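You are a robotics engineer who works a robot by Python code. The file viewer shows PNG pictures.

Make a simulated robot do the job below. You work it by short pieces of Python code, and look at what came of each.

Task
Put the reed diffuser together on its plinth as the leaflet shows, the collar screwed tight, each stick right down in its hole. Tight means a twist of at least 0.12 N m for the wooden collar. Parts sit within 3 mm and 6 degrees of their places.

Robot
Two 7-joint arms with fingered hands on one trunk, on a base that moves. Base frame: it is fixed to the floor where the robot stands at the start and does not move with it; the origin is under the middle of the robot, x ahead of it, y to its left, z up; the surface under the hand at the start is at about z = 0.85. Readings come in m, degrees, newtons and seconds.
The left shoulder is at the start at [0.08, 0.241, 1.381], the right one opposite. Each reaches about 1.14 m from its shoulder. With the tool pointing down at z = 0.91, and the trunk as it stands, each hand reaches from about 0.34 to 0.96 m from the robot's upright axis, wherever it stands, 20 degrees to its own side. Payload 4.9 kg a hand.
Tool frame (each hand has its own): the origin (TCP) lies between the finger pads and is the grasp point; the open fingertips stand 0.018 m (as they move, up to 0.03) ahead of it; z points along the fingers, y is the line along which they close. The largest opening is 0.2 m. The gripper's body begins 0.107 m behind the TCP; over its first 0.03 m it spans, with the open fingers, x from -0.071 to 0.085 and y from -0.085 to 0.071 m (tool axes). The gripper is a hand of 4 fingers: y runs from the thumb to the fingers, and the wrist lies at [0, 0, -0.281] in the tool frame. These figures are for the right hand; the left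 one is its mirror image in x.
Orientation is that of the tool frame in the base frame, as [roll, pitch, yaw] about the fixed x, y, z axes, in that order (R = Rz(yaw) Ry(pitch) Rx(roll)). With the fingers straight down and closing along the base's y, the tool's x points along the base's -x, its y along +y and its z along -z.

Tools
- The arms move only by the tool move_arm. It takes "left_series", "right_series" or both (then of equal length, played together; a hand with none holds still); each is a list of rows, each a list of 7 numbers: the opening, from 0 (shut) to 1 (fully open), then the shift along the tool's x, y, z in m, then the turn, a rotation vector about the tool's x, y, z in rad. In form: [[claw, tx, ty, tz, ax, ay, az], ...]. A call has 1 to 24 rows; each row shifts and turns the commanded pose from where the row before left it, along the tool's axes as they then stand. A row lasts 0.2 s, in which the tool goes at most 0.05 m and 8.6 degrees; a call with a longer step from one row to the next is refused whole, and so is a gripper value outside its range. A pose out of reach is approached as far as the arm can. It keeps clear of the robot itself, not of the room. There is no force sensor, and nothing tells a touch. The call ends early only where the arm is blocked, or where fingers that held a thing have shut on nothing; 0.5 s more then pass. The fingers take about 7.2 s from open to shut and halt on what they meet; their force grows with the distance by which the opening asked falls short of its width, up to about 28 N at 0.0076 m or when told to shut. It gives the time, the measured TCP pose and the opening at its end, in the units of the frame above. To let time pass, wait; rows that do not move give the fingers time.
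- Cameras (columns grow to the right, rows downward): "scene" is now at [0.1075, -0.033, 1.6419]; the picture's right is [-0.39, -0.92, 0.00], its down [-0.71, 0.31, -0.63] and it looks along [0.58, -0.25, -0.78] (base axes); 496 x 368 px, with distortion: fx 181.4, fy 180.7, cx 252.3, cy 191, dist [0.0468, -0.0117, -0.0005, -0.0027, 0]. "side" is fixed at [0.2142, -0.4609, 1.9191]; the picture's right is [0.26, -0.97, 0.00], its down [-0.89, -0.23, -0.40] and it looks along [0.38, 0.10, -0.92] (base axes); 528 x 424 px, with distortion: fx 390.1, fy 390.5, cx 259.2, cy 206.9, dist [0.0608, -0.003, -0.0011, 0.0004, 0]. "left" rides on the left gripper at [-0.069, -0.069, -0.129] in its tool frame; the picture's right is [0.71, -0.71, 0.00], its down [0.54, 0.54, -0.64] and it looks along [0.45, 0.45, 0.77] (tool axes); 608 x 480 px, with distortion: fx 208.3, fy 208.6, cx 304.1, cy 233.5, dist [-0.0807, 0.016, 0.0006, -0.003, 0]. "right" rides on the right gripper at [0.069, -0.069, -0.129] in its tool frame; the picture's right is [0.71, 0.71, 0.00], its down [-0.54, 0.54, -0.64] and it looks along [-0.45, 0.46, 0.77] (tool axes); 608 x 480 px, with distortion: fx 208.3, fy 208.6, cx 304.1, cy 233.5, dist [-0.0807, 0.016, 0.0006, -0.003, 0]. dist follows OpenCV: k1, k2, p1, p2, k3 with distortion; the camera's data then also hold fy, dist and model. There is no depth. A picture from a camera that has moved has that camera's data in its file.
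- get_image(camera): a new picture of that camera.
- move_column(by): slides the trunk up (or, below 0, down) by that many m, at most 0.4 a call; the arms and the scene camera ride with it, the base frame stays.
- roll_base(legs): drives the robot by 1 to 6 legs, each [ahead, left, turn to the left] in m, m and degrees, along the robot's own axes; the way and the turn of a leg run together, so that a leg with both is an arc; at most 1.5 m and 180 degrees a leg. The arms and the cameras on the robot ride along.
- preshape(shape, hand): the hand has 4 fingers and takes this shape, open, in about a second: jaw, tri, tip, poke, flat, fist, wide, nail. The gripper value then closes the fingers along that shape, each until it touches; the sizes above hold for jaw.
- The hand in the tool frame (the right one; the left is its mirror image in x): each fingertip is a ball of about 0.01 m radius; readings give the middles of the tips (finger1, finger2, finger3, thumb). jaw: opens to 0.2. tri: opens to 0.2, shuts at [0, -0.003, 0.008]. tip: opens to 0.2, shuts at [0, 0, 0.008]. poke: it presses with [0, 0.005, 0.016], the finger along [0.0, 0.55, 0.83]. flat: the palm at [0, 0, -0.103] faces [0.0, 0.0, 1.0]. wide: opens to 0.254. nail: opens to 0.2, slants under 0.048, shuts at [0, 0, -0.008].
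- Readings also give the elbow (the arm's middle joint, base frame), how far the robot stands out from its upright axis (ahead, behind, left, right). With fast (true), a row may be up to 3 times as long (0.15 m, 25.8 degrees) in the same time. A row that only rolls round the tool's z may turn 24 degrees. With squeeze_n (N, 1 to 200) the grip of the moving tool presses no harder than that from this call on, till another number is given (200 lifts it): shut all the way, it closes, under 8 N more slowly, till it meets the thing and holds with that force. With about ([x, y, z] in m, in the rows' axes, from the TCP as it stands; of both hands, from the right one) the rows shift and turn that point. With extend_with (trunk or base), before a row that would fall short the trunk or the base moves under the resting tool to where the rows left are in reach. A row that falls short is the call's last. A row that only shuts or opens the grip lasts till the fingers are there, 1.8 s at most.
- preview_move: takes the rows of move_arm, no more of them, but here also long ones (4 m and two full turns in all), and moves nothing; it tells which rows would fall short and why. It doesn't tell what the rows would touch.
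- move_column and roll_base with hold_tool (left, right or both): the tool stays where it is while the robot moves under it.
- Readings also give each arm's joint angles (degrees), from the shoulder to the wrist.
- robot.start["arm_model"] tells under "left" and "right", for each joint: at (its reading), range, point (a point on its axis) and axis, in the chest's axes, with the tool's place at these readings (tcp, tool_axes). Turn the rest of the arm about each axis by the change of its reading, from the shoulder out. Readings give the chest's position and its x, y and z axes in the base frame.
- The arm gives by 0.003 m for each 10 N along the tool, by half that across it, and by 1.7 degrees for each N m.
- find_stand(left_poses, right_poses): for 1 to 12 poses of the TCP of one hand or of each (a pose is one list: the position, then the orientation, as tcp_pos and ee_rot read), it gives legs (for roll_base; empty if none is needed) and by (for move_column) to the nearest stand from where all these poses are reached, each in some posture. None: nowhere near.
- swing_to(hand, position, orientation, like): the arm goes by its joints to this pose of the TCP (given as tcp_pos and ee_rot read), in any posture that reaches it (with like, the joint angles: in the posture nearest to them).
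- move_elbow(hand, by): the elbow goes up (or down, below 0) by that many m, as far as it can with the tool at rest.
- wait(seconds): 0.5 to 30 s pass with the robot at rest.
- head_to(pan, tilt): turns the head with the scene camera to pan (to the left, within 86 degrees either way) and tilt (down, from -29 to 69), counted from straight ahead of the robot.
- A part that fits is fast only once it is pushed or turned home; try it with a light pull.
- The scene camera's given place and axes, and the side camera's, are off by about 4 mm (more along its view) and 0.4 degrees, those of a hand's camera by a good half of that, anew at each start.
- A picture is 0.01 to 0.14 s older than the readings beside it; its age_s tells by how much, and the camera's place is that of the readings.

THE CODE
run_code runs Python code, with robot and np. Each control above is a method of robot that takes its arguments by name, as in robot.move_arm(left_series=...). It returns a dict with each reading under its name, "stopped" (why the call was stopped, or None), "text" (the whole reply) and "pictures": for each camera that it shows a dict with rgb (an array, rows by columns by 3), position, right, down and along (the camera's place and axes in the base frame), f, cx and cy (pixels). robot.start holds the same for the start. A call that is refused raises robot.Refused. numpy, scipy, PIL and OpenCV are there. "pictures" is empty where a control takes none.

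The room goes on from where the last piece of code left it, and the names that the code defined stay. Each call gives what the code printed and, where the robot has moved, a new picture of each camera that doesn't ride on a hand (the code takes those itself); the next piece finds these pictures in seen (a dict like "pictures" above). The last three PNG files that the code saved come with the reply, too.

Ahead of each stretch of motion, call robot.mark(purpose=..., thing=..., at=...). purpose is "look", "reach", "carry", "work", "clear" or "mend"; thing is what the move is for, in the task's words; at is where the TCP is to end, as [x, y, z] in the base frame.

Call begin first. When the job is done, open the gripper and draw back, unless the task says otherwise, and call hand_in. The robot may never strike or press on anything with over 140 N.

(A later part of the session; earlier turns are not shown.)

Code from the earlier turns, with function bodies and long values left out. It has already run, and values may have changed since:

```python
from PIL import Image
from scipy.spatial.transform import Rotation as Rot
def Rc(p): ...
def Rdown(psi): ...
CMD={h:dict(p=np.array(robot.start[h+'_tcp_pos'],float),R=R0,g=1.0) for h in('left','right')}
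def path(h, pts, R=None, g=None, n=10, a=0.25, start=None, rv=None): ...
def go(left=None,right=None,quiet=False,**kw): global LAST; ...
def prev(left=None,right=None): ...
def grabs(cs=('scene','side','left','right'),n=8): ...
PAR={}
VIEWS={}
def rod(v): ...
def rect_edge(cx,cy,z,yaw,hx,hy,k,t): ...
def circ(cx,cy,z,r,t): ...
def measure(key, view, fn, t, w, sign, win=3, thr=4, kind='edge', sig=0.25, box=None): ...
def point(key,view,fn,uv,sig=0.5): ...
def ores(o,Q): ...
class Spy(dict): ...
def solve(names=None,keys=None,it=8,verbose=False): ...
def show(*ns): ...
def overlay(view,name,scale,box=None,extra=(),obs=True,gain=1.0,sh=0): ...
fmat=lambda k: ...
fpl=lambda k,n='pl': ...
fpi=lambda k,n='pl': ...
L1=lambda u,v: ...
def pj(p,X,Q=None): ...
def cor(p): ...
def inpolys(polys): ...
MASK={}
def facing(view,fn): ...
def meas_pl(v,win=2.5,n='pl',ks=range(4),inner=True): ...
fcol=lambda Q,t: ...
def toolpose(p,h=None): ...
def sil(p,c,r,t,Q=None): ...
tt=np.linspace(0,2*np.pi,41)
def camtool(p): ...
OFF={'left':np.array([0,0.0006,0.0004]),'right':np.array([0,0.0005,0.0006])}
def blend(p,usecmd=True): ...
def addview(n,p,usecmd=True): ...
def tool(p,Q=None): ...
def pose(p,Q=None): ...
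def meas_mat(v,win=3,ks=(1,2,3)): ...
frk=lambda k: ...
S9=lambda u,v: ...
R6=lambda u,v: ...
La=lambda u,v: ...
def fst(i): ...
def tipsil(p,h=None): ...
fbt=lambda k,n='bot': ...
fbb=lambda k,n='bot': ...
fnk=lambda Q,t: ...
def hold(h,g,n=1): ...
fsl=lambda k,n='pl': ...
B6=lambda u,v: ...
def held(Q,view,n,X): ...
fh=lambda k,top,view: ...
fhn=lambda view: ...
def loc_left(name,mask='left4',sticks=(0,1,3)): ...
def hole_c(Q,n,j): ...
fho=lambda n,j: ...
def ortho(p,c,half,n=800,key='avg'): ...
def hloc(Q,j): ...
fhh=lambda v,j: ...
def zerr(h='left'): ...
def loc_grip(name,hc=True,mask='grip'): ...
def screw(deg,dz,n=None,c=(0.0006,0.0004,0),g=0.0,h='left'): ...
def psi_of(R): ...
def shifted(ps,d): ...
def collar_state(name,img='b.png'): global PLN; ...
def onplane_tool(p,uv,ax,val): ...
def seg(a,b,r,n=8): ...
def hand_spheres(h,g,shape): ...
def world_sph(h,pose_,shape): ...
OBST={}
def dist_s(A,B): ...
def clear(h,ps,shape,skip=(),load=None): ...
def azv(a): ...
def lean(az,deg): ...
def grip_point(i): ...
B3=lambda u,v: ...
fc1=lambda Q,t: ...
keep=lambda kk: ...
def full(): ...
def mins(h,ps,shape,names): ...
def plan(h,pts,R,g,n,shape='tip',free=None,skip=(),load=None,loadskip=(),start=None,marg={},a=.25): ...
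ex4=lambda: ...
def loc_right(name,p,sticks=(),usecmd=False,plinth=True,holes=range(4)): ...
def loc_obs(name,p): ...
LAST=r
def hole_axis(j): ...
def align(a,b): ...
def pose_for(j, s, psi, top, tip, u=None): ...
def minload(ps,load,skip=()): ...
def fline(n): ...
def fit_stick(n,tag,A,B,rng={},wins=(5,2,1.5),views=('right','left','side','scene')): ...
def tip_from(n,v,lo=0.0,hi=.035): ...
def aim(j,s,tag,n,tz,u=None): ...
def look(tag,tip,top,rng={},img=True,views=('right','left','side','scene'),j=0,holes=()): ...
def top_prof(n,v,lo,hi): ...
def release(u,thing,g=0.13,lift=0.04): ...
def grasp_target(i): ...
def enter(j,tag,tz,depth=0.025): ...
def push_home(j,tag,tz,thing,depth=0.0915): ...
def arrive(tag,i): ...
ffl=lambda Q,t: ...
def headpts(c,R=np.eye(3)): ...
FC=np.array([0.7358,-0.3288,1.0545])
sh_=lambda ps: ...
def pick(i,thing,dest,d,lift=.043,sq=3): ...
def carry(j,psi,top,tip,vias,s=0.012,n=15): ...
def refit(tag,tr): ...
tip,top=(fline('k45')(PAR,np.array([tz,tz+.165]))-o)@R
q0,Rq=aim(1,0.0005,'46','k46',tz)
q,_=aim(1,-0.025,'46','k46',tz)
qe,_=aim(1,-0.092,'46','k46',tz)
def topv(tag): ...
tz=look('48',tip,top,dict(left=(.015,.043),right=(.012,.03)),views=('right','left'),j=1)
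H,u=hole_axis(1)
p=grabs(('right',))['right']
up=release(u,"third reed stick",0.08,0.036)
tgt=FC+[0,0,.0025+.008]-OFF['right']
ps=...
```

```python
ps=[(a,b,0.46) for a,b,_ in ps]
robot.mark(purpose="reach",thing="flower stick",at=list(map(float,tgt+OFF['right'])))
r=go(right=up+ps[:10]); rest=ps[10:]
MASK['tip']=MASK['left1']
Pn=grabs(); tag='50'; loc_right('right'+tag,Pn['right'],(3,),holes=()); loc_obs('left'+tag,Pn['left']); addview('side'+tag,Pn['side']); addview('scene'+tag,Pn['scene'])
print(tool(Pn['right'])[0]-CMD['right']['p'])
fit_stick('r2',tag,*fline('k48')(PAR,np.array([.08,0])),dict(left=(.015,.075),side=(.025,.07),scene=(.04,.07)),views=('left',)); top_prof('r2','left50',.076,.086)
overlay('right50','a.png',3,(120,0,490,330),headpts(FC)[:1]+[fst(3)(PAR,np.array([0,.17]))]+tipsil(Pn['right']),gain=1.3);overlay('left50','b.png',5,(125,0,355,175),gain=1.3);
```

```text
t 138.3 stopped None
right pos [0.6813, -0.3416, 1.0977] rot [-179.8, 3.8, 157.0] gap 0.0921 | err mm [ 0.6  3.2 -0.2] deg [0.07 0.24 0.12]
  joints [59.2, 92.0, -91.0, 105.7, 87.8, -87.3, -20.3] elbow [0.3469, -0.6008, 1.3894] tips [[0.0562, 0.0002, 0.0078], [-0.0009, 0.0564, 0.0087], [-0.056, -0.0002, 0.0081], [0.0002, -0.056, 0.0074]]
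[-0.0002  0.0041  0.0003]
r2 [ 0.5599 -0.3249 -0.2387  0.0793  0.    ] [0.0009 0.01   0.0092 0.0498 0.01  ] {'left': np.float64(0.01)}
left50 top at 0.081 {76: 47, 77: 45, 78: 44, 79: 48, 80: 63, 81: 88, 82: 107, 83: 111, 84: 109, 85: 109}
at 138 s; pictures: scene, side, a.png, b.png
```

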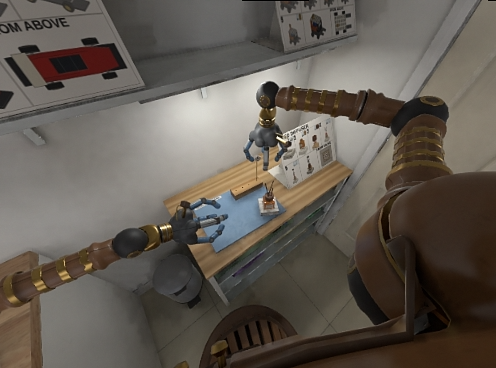

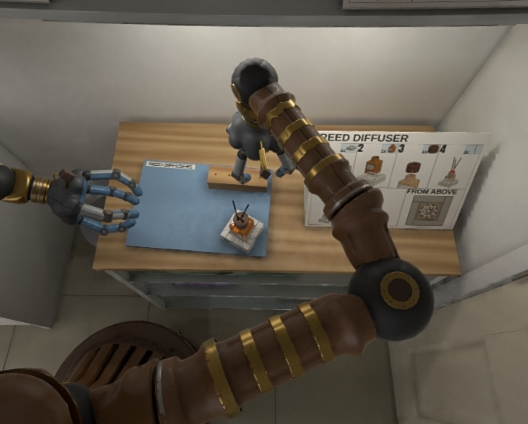

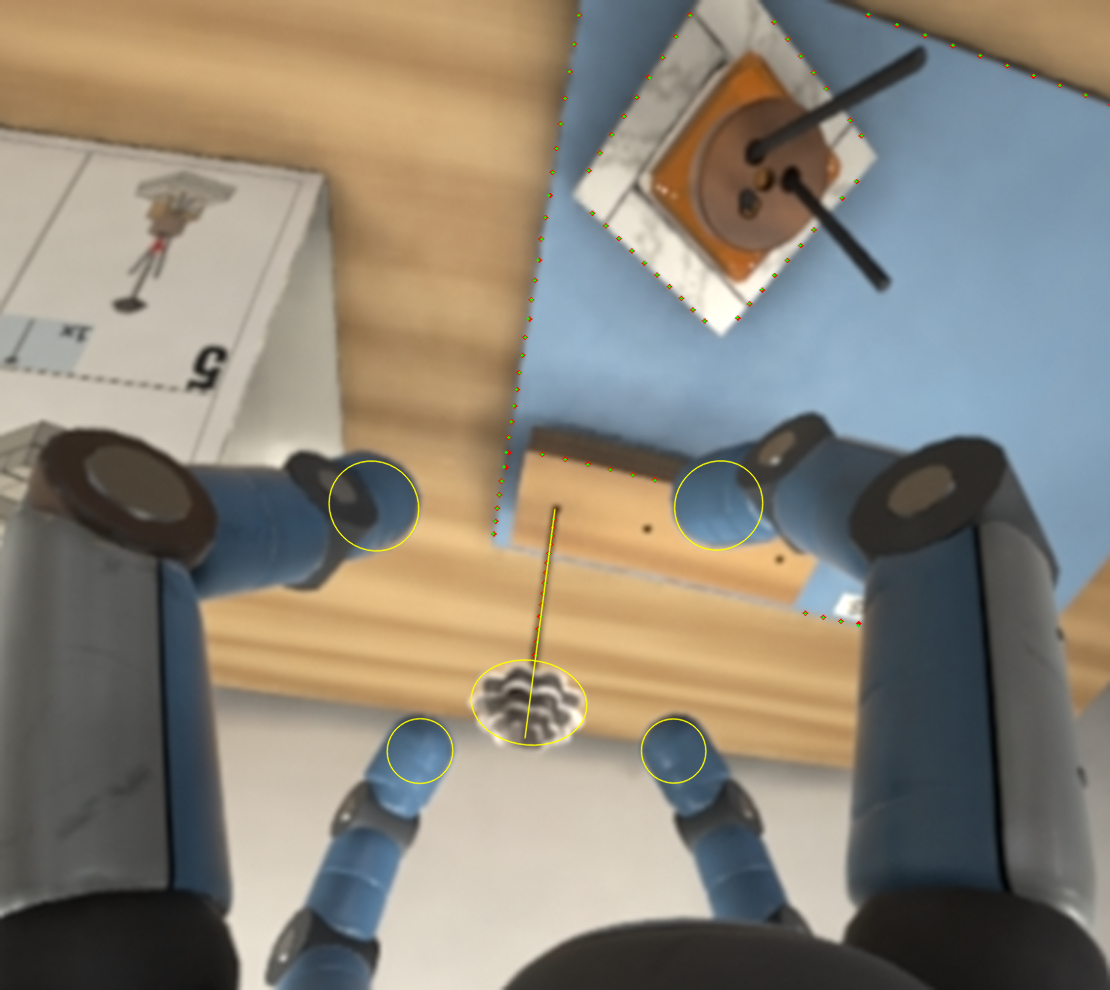

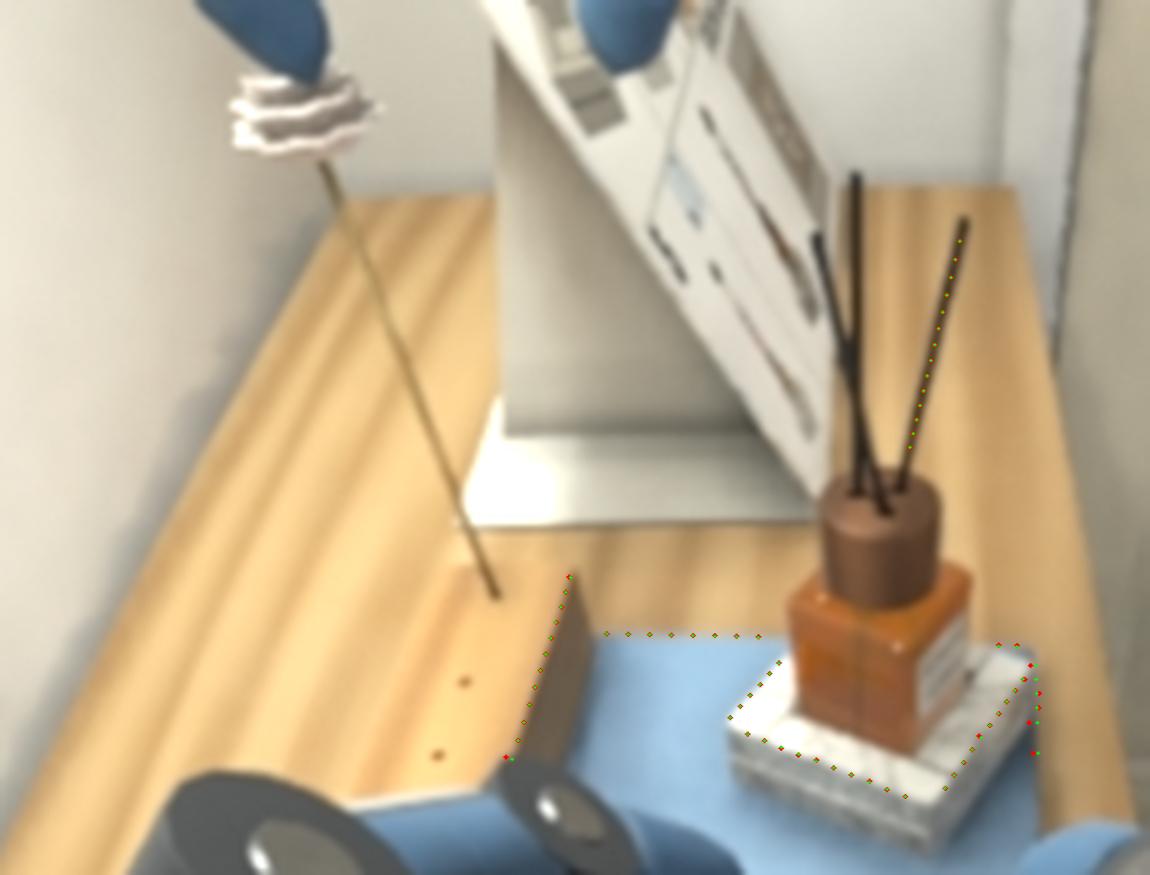

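```python
Pn=grabs()
Image.fromarray(Pn['right']['rgb']).resize((1216,960),Image.LANCZOS).save('a.png')
Image.fromarray(Pn['left']['rgb']).resize((1216,960),Image.LANCZOS).save('b.png')
Image.fromarray(Pn['side']['rgb']).resize((1056,848),Image.LANCZOS).save('c.png')
```

```text
at 138 s; pictures: a.png, b.png, c.png
```

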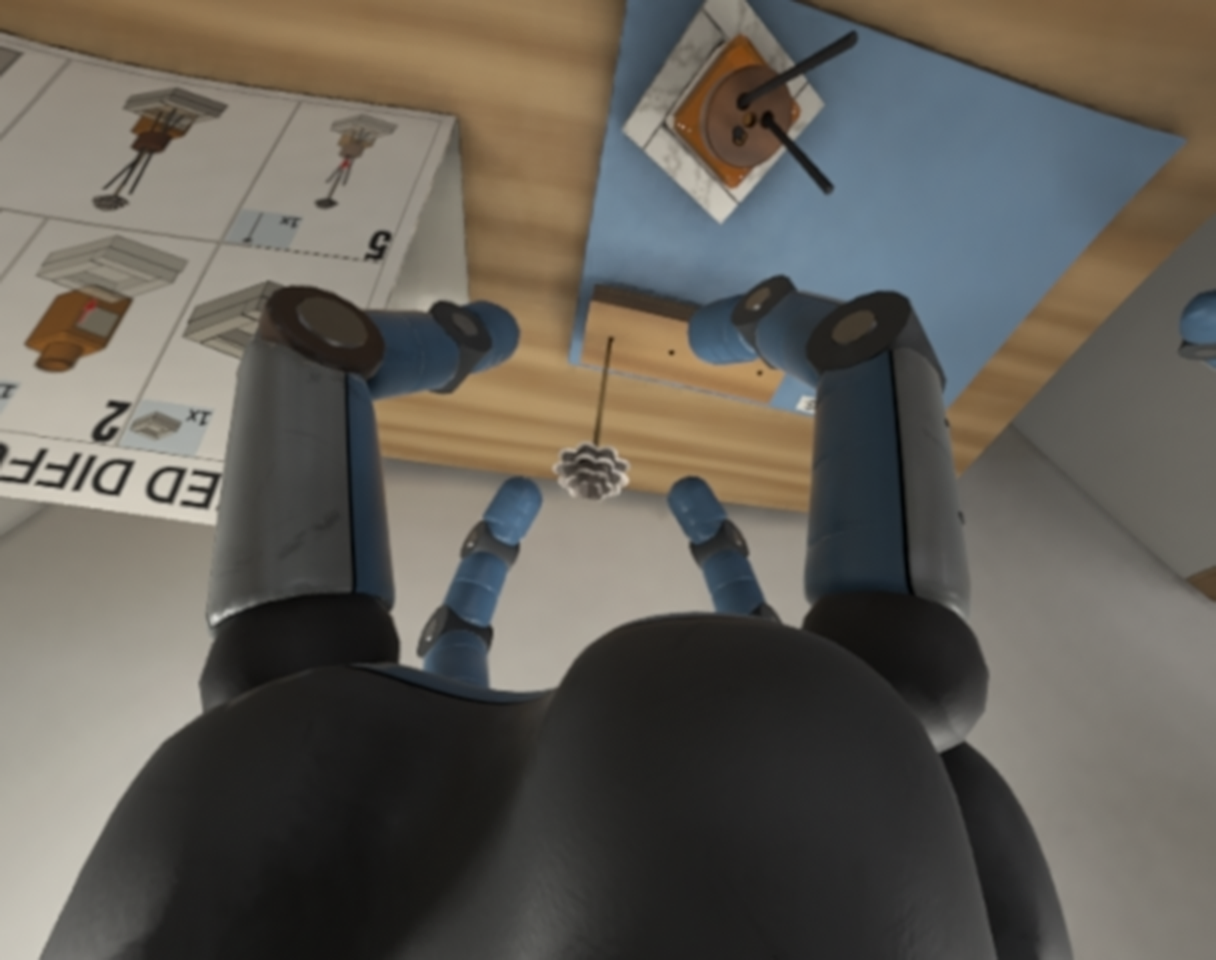

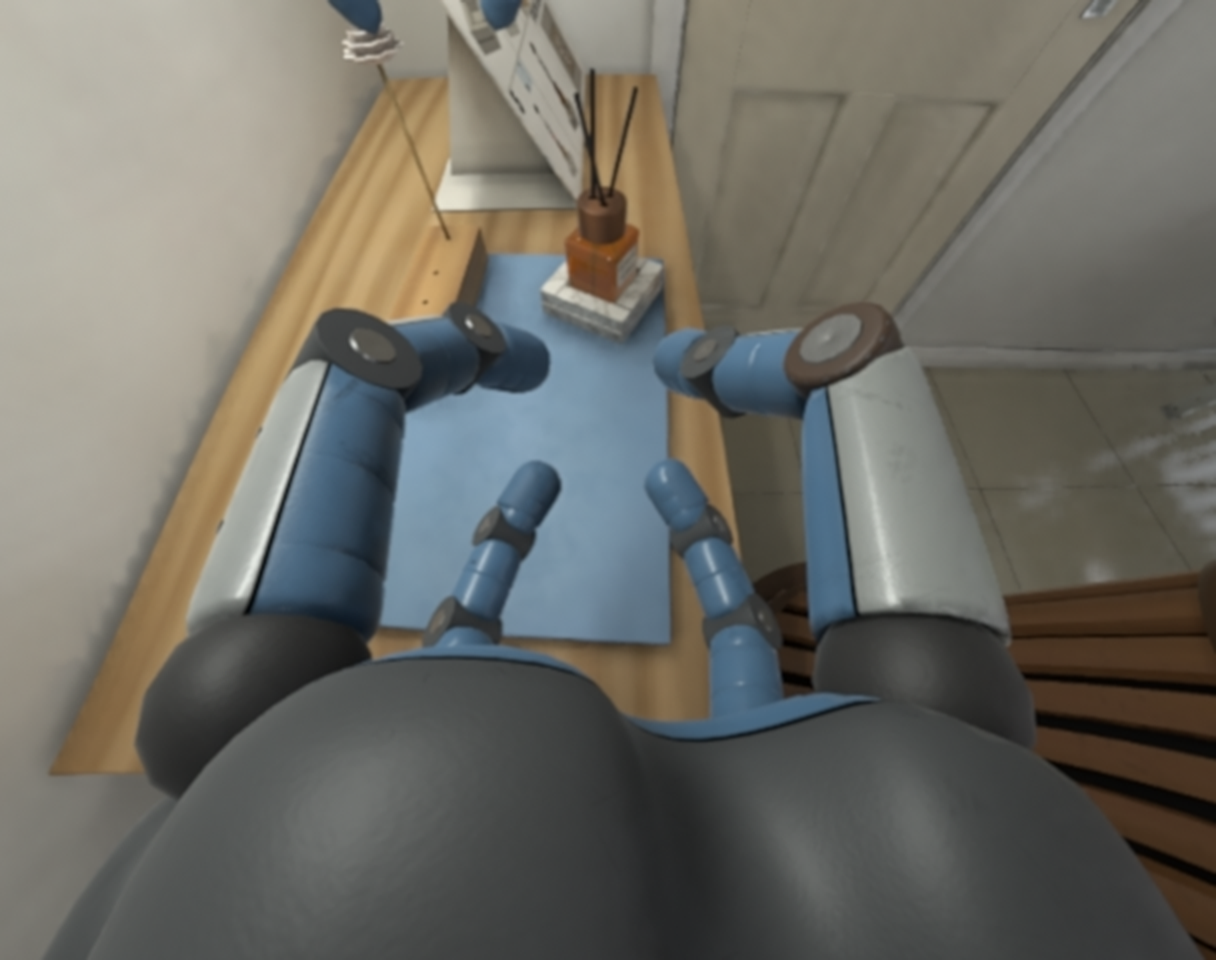

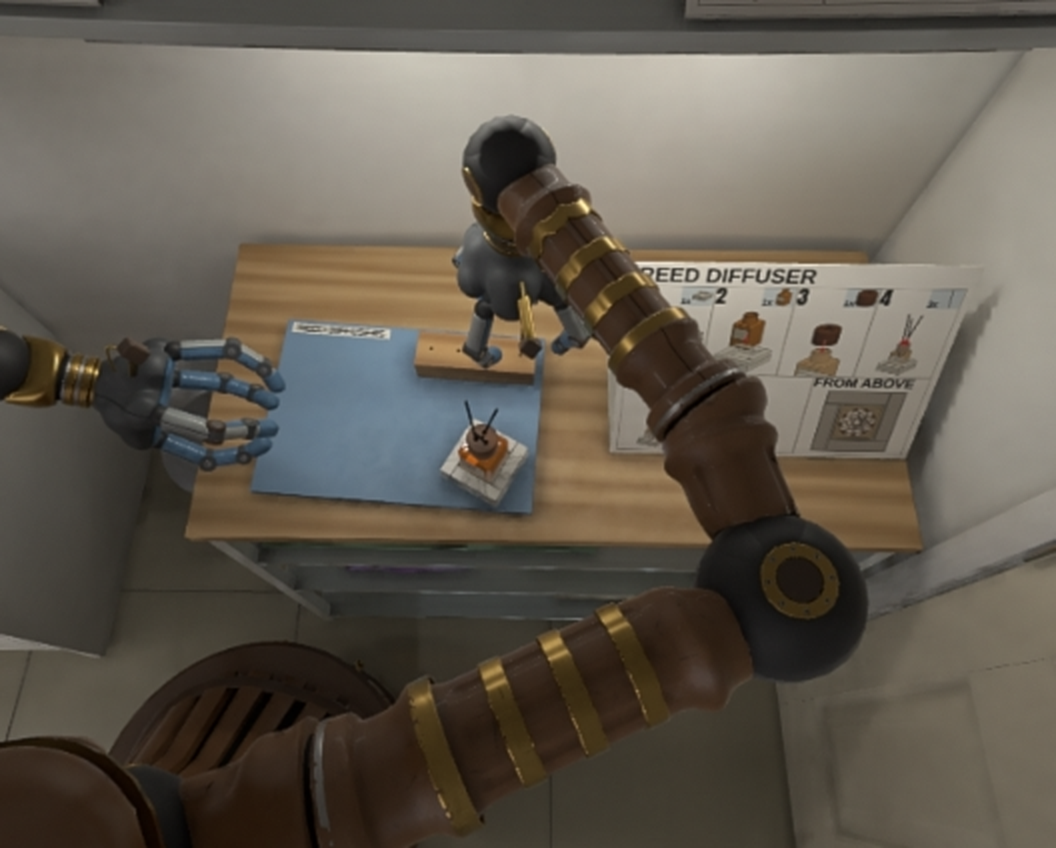

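```python
FC=np.array([0.7358,-0.3288,1.0545])
loc_right('right51',Pn['right'],(3,),holes=()); loc_obs('left51',Pn['left'])
a1=overlay('left51',None,14,(160,0,215,55),[],obs=False,gain=1.2); a2=overlay('left51',None,14,(160,0,215,55),headpts(FC),obs=False,gain=1.2)
Image.fromarray(np.hstack([a1,a2])).save('a.png')
a1=overlay('right51',None,12,(265,200,325,265),[],obs=False,gain=1.2); a2=overlay('right51',None,12,(265,200,325,265),headpts(FC),obs=False,gain=1.2)
Image.fromarray(np.hstack([a1,a2])).save('b.png')
print(tool(VIEWS['right51'])[0]-CMD['right']['p'])
print([k for k in VIEWS if k.startswith('left')])
a1=overlay('left44',None,14,(160,0,215,55),[],obs=False,gain=1.2); a2=overlay('left48',None,14,(160,0,215,55),[],obs=False,gain=1.2,sh=1.0)
Image.fromarray(np.hstack([a1,a2])).save('c.png')
```

```text
[-0.0002  0.0041  0.0003]
['left0', 'left1', 'left2', 'left3', 'left4', 'left5', 'left6', 'left7', 'left9', 'left8', 'left10', 'left11', 'left12', 'left13', 'left14', 'left15', 'left16', 'left17', 'left18', 'left19', 'left20', 'left21', 'left22', 'left23', 'left24', 'left25', 'left26', 'left27', 'left29', 'left30', 'left31', 'left32', 'left33', 'left34', 'left35', 'left36', 'left37', 'left38', 'left39', 'left40', 'left41', 'left42', 'left43', 'left44', 'left45', 'left46', 'left47', 'left48', 'left50', 'left51']
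at 138 s; pictures: a.png, b.png, c.png
```

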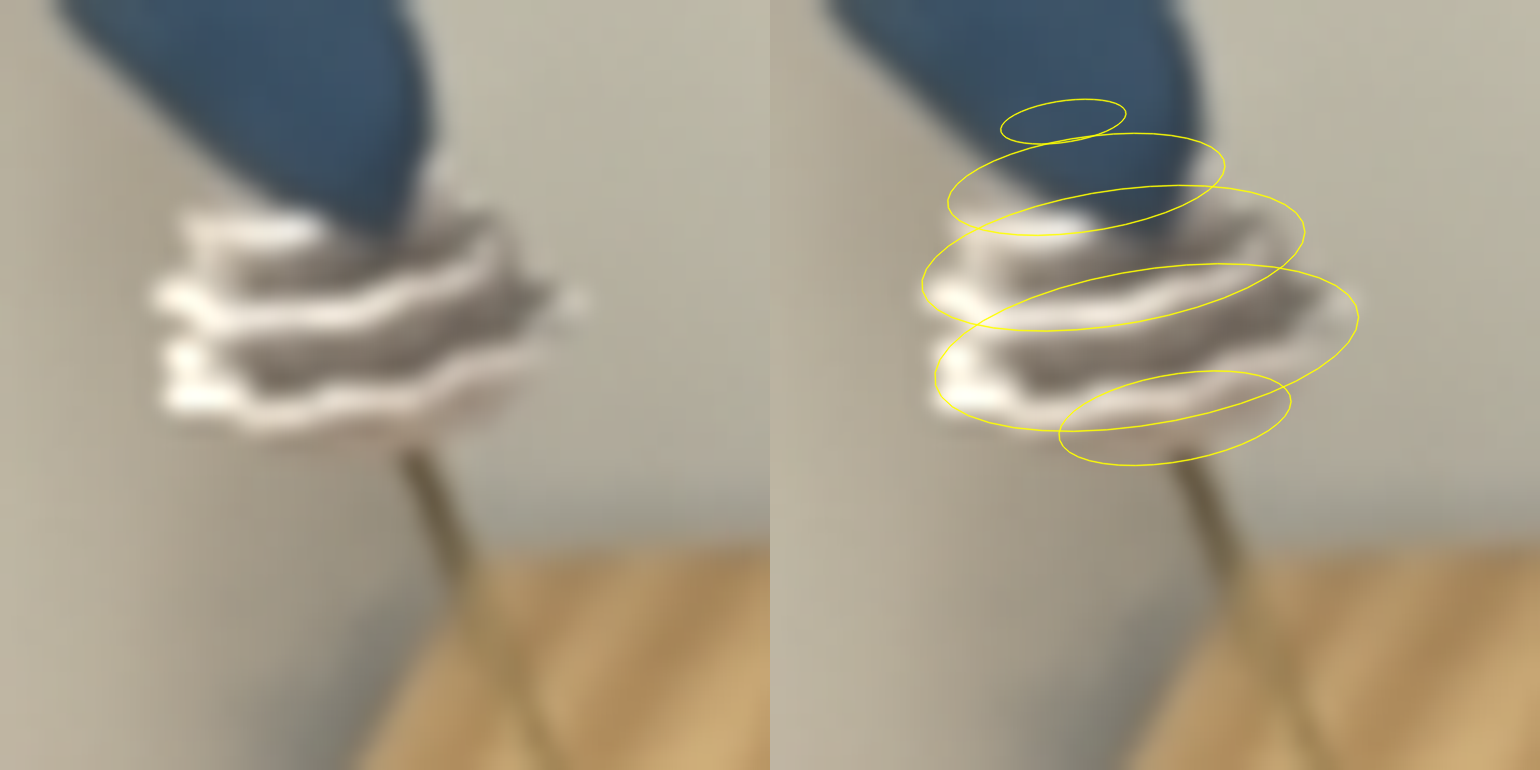

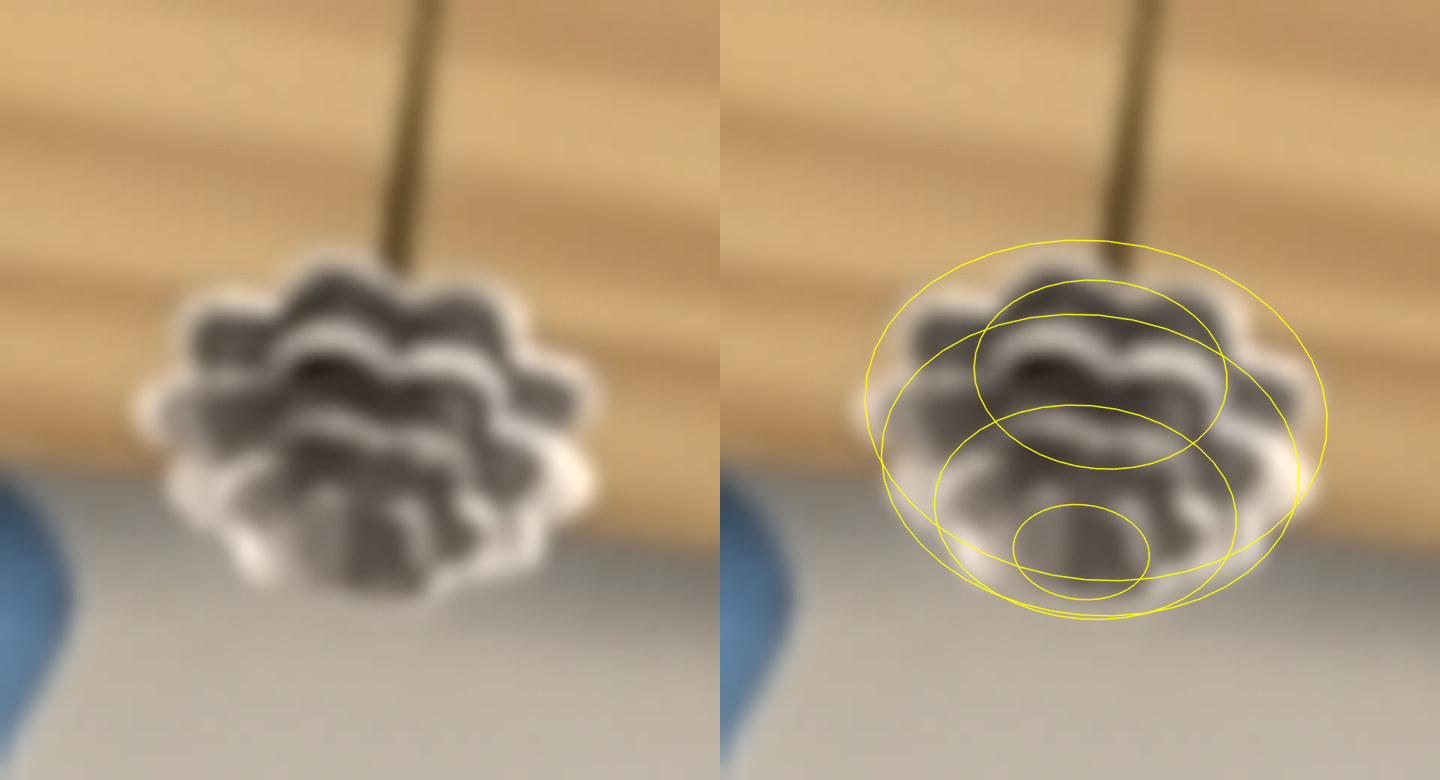

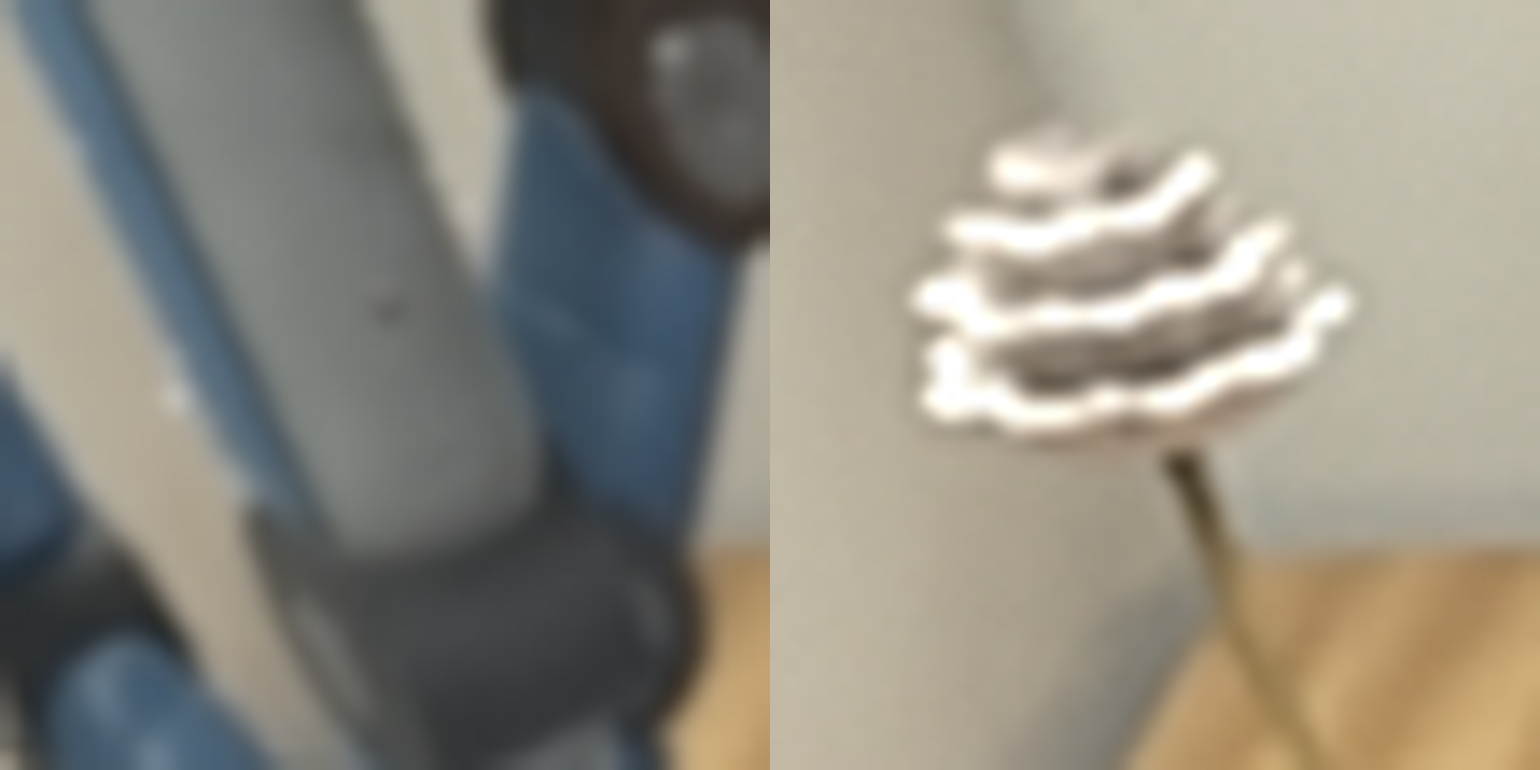

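```python
for k,p in VIEWS.items():
    if k.startswith('right') and 'cmd' in p and 'v_'+k in PAR:
        try:
            o,R=tool(p); c=p['cmd']['right']
            if c['p'][0]>0.5: print(k,c['p'].round(3),((o-c['p'])*1e3).round(1),((np.array(p['read']['right_tcp_pos'])-c['p'])*1e3).round(1),np.degrees((Rot.from_matrix(R)*c['R'].inv()).as_rotvec()).round(2))
        except Exception as e: print(k,e)
```

```text
right0 [ 0.58  -0.524  1.145] [0.7 0.7 0.6] [0. 0. 0.] [ 0.03 -0.03 -0.04]
right4 [ 0.58  -0.524  1.145] [-0.3  2.3  1.9] [0.2 1.9 1.4] [ 0.1   0.13 -0.03]
right9 [ 0.58  -0.524  1.145] [-0.4  2.   1.8] [0.  1.9 1.5] [ 0.14  0.11 -0.  ]
right11 [ 0.58  -0.524  1.145] [-0.1  1.9  1.6] [0.2 2.  1.5] [ 0.07  0.1  -0.02]
right26 [ 0.58  -0.524  1.145] [-0.3  2.1  1.7] [0.3 1.8 1.3] [ 0.13  0.13 -0.02]
right27 [ 0.706 -0.195  1.032] [-0.8  3.   3.2] [0.2 2.6 3.4] [ 0.06  0.03 -0.14]
right28 [ 0.71  -0.201  1.007] [-0.3  1.9  3.3] [-0.5  2.4  4.4] [ 0.06  0.01 -0.14]
right29 [ 0.71  -0.201  1.007] [-0.3  1.9  3.2] [-0.5  2.4  4.4] [ 0.05  0.01 -0.14]
right30 [ 0.707 -0.199  1.024] [-0.8  2.8  2.7] [-0.4  2.4  1.9] [-0.16  0.18 -0.08]
right31 [ 0.704 -0.198  1.024] [-1.1  2.7  2.2] [-0.8  3.2  1.6] [-0.15  0.16 -0.11]
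right32 [ 0.705 -0.198  1.07 ] [-0.7  3.6  2.7] [-0.8  3.   2.5] [-0.19  0.16 -0.14]
right33 [ 0.59  -0.293  1.135] [-0.4  0.8  2.2] [-1.5  1.8  2.5] [ 0.08  0.2  -0.23]
right34 [ 0.588 -0.293  1.125] [0.3 1.2 2.5] [0.2 1.4 3.6] [-0.21  0.29  0.03]
right35 [ 0.582 -0.297  1.093] [0.7 1.  1.7] [0.2 0.5 0.6] [-0.15  0.01  0.09]
right36 [ 0.573 -0.304  1.036] [-0.6  1.8  3.3] [-0.7  1.5  3. ] [-0.17 -0.13  0.01]
right37 [ 0.573 -0.304  1.032] [-0.3  2.4  4.8] [-2.   2.6  3.9] [-0.27 -0.16  0.03]
right38 [ 0.573 -0.304  1.036] [-0.4  1.6  1.9] [-0.8  0.7  1.9] [-0.22  0.02  0.02]
right39 [ 0.713 -0.238  1.026] [-0.5  1.5  1.1] [-0.6  1.1 -0.1] [-0.27  0.22 -0.18]
rightg1 [ 0.713 -0.238  1.027] [-0.4  1.7  1.3] [1.  2.2 1.6] [-0.26  0.12 -0.2 ]
right40 [ 0.578 -0.356  1.135] [-0.3  0.1  1.8] [1.1 0.9 2.8] [-0.39  0.12  0.23]
right41 [ 0.577 -0.345  1.099] [0.1 1.7 1.6] [0.9 2.2 2.4] [0.01 0.25 0.19]
right42 [ 0.575 -0.334  1.034] [-0.7  1.   5.3] [-0.7  1.3  4.5] [-0.38 -0.06 -0.21]
right43 [ 0.575 -0.335  1.039] [-0.6  1.7  1.7] [-0.2  2.3  2.5] [-0.36  0.09 -0.18]
right44 [ 0.723 -0.273  1.029] [-1.1  3.3  2. ] [0.4 3.8 2. ] [0.14 0.11 0.08]
rightg2 [ 0.723 -0.276  1.029] [-1.6  2.3  1.6] [-0.8  2.2  0.3] [-0.19  0.21  0.11]
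right45 [ 0.528 -0.311  1.138] [-0.1  1.9  1.6] [0.9 0.8 1.5] [ 0.16  0.16 -0.2 ]
right46 [ 0.529 -0.313  1.129] [-0.4  2.1  1.5] [-0.1  1.9  1.6] [0.16 0.12 0.1 ]
right47 [ 0.535 -0.316  1.101] [-0.7  2.8  0.6] [-1.1  3.1  0.5] [0.22 0.06 0.12]
right48 [ 0.547 -0.321  1.037] [-2.8  2.4  3.7] [-2.2  2.1  3.4] [ 0.35 -0.09  0.2 ]
right49 [ 0.546 -0.321  1.041] [-2.3  2.   0.7] [-1.2  2.9  0.2] [0.45 0.05 0.18]
right50 [ 0.681 -0.345  1.098] [-0.2  4.1  0.3] [ 0.6  3.2 -0.2] [-0.06  0.25  0.12]
right51 [ 0.681 -0.345  1.098] [-0.2  4.1  0.3] [ 0.6  3.2 -0.2] [-0.06  0.26  0.12]
at 138 s; pictures: none, as the robot has not moved
```

```python
adj=np.array([0.0003,-0.0009,0.0])
ps=[(x[0]+adj*(i+1)/4,x[1],g) for i,(x,g) in enumerate(zip(rest,(0.46,0.43,0.40,0.37)))]
clear('right',sh_(ps),'jaw'); r=prev(right=ps)
ok='every row' in r['text'] and min(mins('right',sh_(ps),'jaw',OBST).values())>0.006
print(ok)
if ok:
    robot.mark(purpose="reach",thing="flower stick",at=list(map(float,ps[-1][0]+OFF['right'])))
    go(right=ps)
    Pn=grabs(); loc_right('right52',Pn['right'],(),holes=()); loc_obs('left52',Pn['left'])
    o,R=tool(VIEWS['right52']); print('tool',o,o-CMD['right']['p'],'FC in tool',(FC-o)@R)
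    tips=[o+R@np.array(x) for x in LAST['right_fingertips']]; print(np.array(tips))
    overlay('right52','a.png',5,(204,100,404,300),headpts(FC)+tipsil(VIEWS['right52']),gain=1.3)
    overlay('left52','b.png',9,(130,0,250,80),headpts(FC)+[sil(VIEWS['left52'],t_,0.01,tt) for t_ in tips],obs=False,gain=1.2)
    overlay('right52','c.png',2,None,[],gain=1.3)
```

```text
right  {'s3': (32.5, 3), 'flower': (12.0, 1), 'leaflet': (64.4, 2), 'shelf': (19.0, 1), 'bottle': (118.2, 0), 'lefthand': (227.4, 1), 'rack': (143.8, 3), 'r0': (67.0, 0), 'r1': (71.1, 0), 'r2': (94.1, 0)}
every row is in reach
right fingertips at the last pose, as now bent (base frame): [[0.688, -0.301, 1.055], [0.765, -0.281, 1.057], [0.784, -0.358, 1.057], [0.708, -0.377, 1.055]]
True
t 139.5 stopped None
right pos [0.7364, -0.3293, 1.0651] rot [179.7, 0.7, 149.2] gap 0.0775 | err mm [-0.3  2.6  2.1] deg [-0.35  0.22  0.2 ]
  joints [52.0, 89.4, -92.6, 92.8, 88.6, -86.6, -18.3] elbow [0.3892, -0.5674, 1.3671] tips [[0.0479, 0.0001, 0.0065], [-0.0006, 0.047, 0.0071], [-0.0468, -0.0002, 0.0069], [0.0001, -0.0475, 0.0071]]
tool [ 0.7367 -0.3292  1.0638] [-0.      0.0027  0.0008] FC in tool [ 0.0011 -0.0001  0.0093]
[[ 0.6956 -0.3047  1.0567]
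 [ 0.7613 -0.2892  1.057 ]
 [ 0.7769 -0.3533  1.0575]
 [ 0.7124 -0.37    1.0564]]
at 139 s; pictures: scene, side, a.png, b.png, c.png
```

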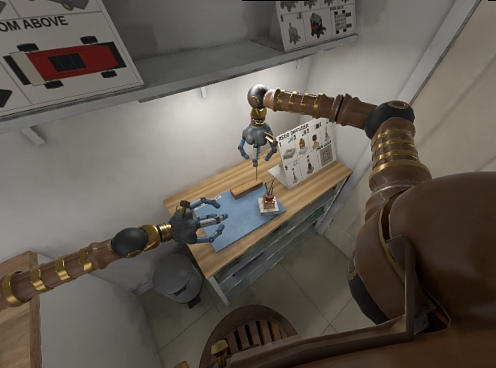

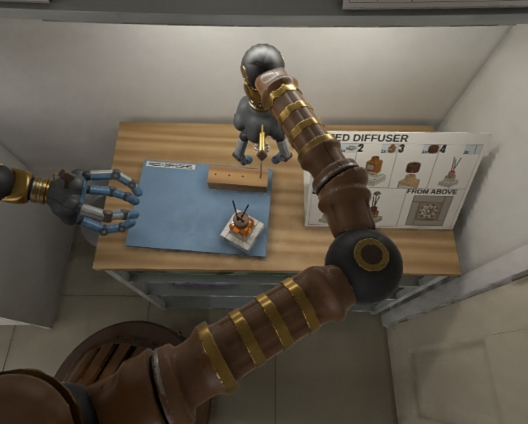

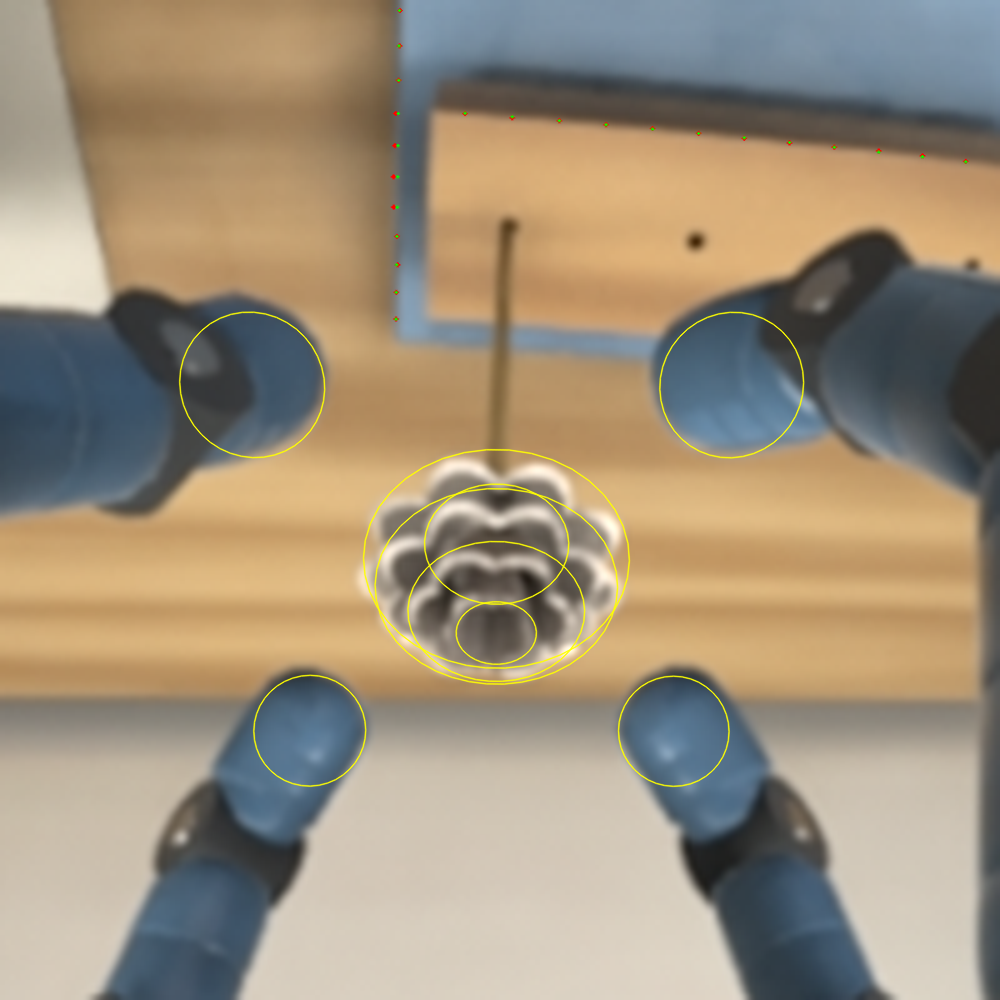

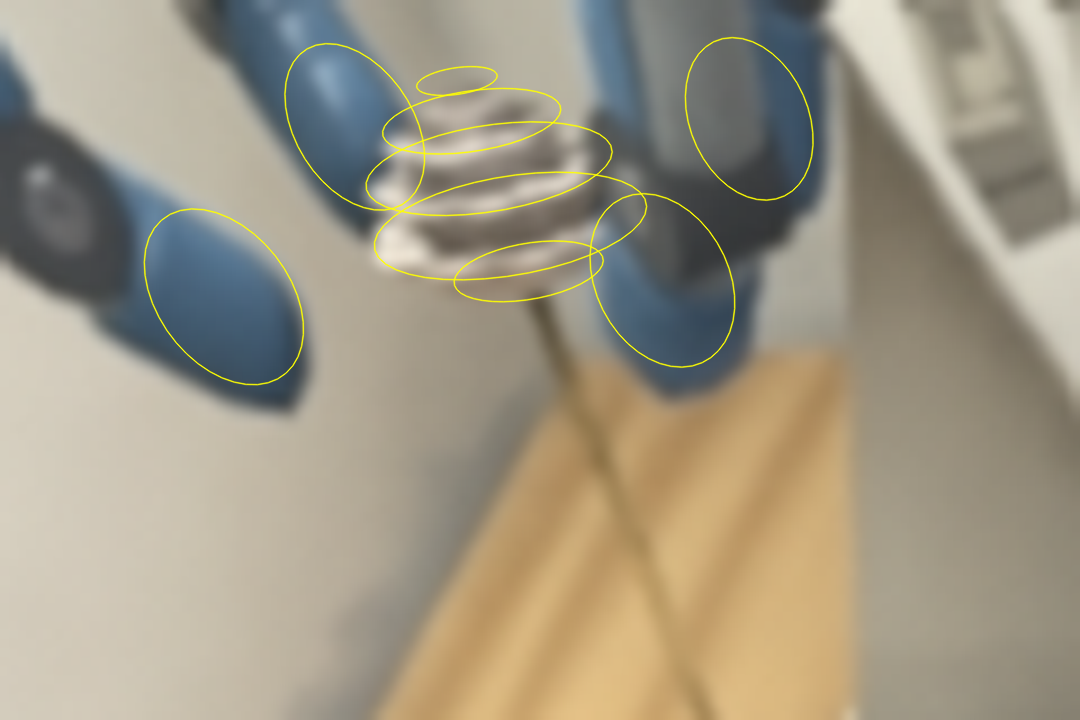

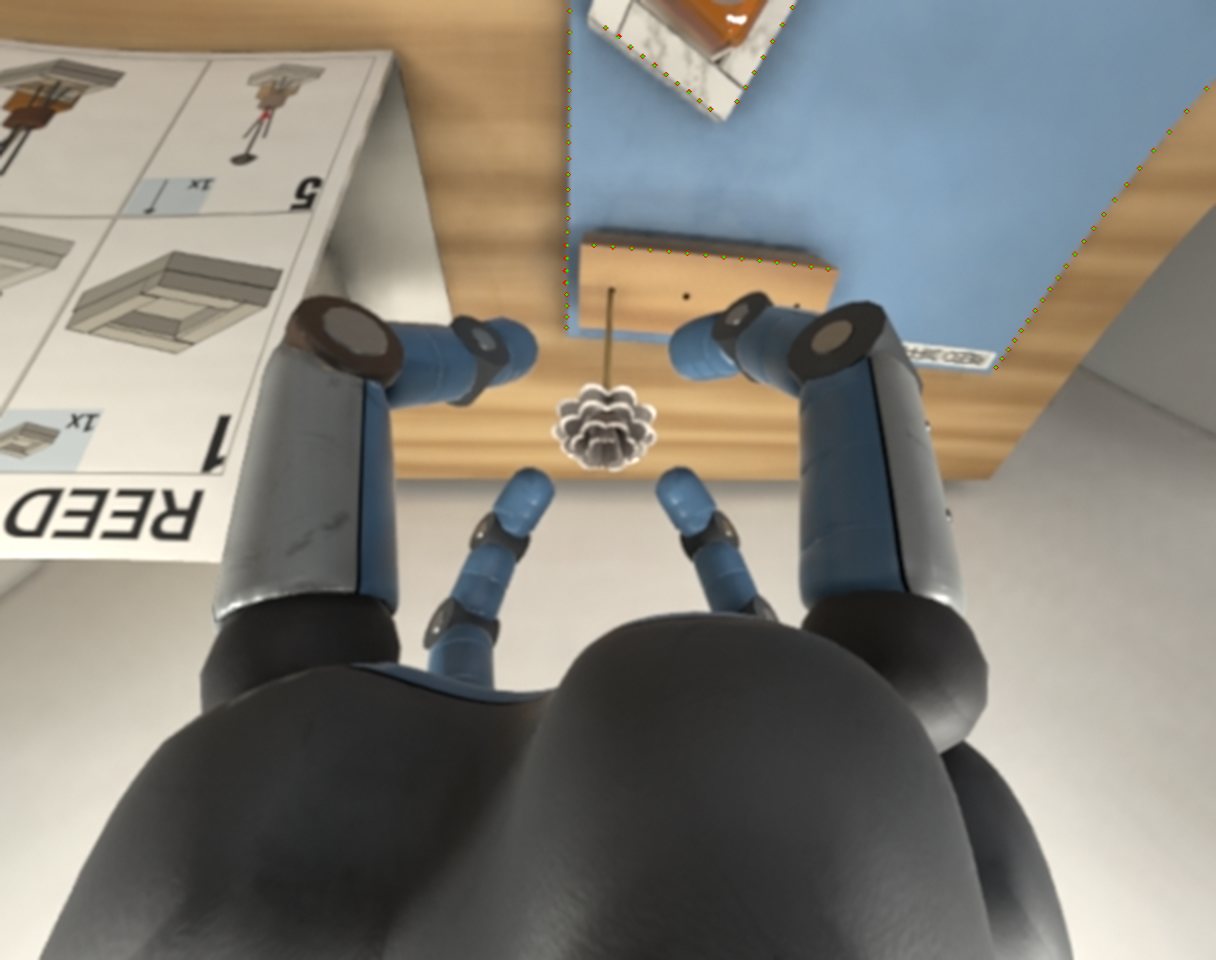

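```python
r=go(right=hold('right',0.0,2),squeeze_n=4)
Pn=grabs(); MASK['tip']=MASK['left1']; loc_right('right53',Pn['right'],(),holes=()); loc_obs('left53',Pn['left'])
o,R=tool(VIEWS['right53']); print('tool',o,o-CMD['right']['p'],'FC in tool',(FC-o)@R)
tips=[o+R@np.array(x) for x in LAST['right_fingertips']]; print(np.array(tips))
overlay('right53','a.png',5,(204,100,404,300),headpts(FC)[:1]+tipsil(VIEWS['right53']),gain=1.3)
overlay('left53','b.png',9,(130,0,250,130),headpts(FC)[:1]+[sil(VIEWS['left53'],t_,0.01,tt) for t_ in tips],obs=False,gain=1.2)
```

```text
t 141.6 stopped None
right pos [0.7363, -0.3293, 1.0653] rot [179.5, 0.8, 149.2] gap 0.0322 | err mm [-0.4  2.6  2.3] deg [-0.23  0.03  0.2 ]
  joints [52.1, 89.4, -92.6, 93.0, 88.5, -86.5, -18.2] elbow [0.3892, -0.5674, 1.3671] tips [[0.0279, 0.0002, 0.009], [-0.0005, 0.0285, 0.0091], [-0.0281, 0.0, 0.0072], [-0.0001, -0.0265, 0.009]]
tool [ 0.7366 -0.3293  1.0638] [-0.0001  0.0026  0.0008] FC in tool [ 0.0011 -0.0001  0.0093]
[[ 0.7129 -0.3149  1.0544]
 [ 0.7518 -0.3051  1.0549]
 [ 0.7609 -0.3437  1.057 ]
 [ 0.7233 -0.3521  1.0546]]
at 142 s; pictures: scene, side, a.png, b.png
```

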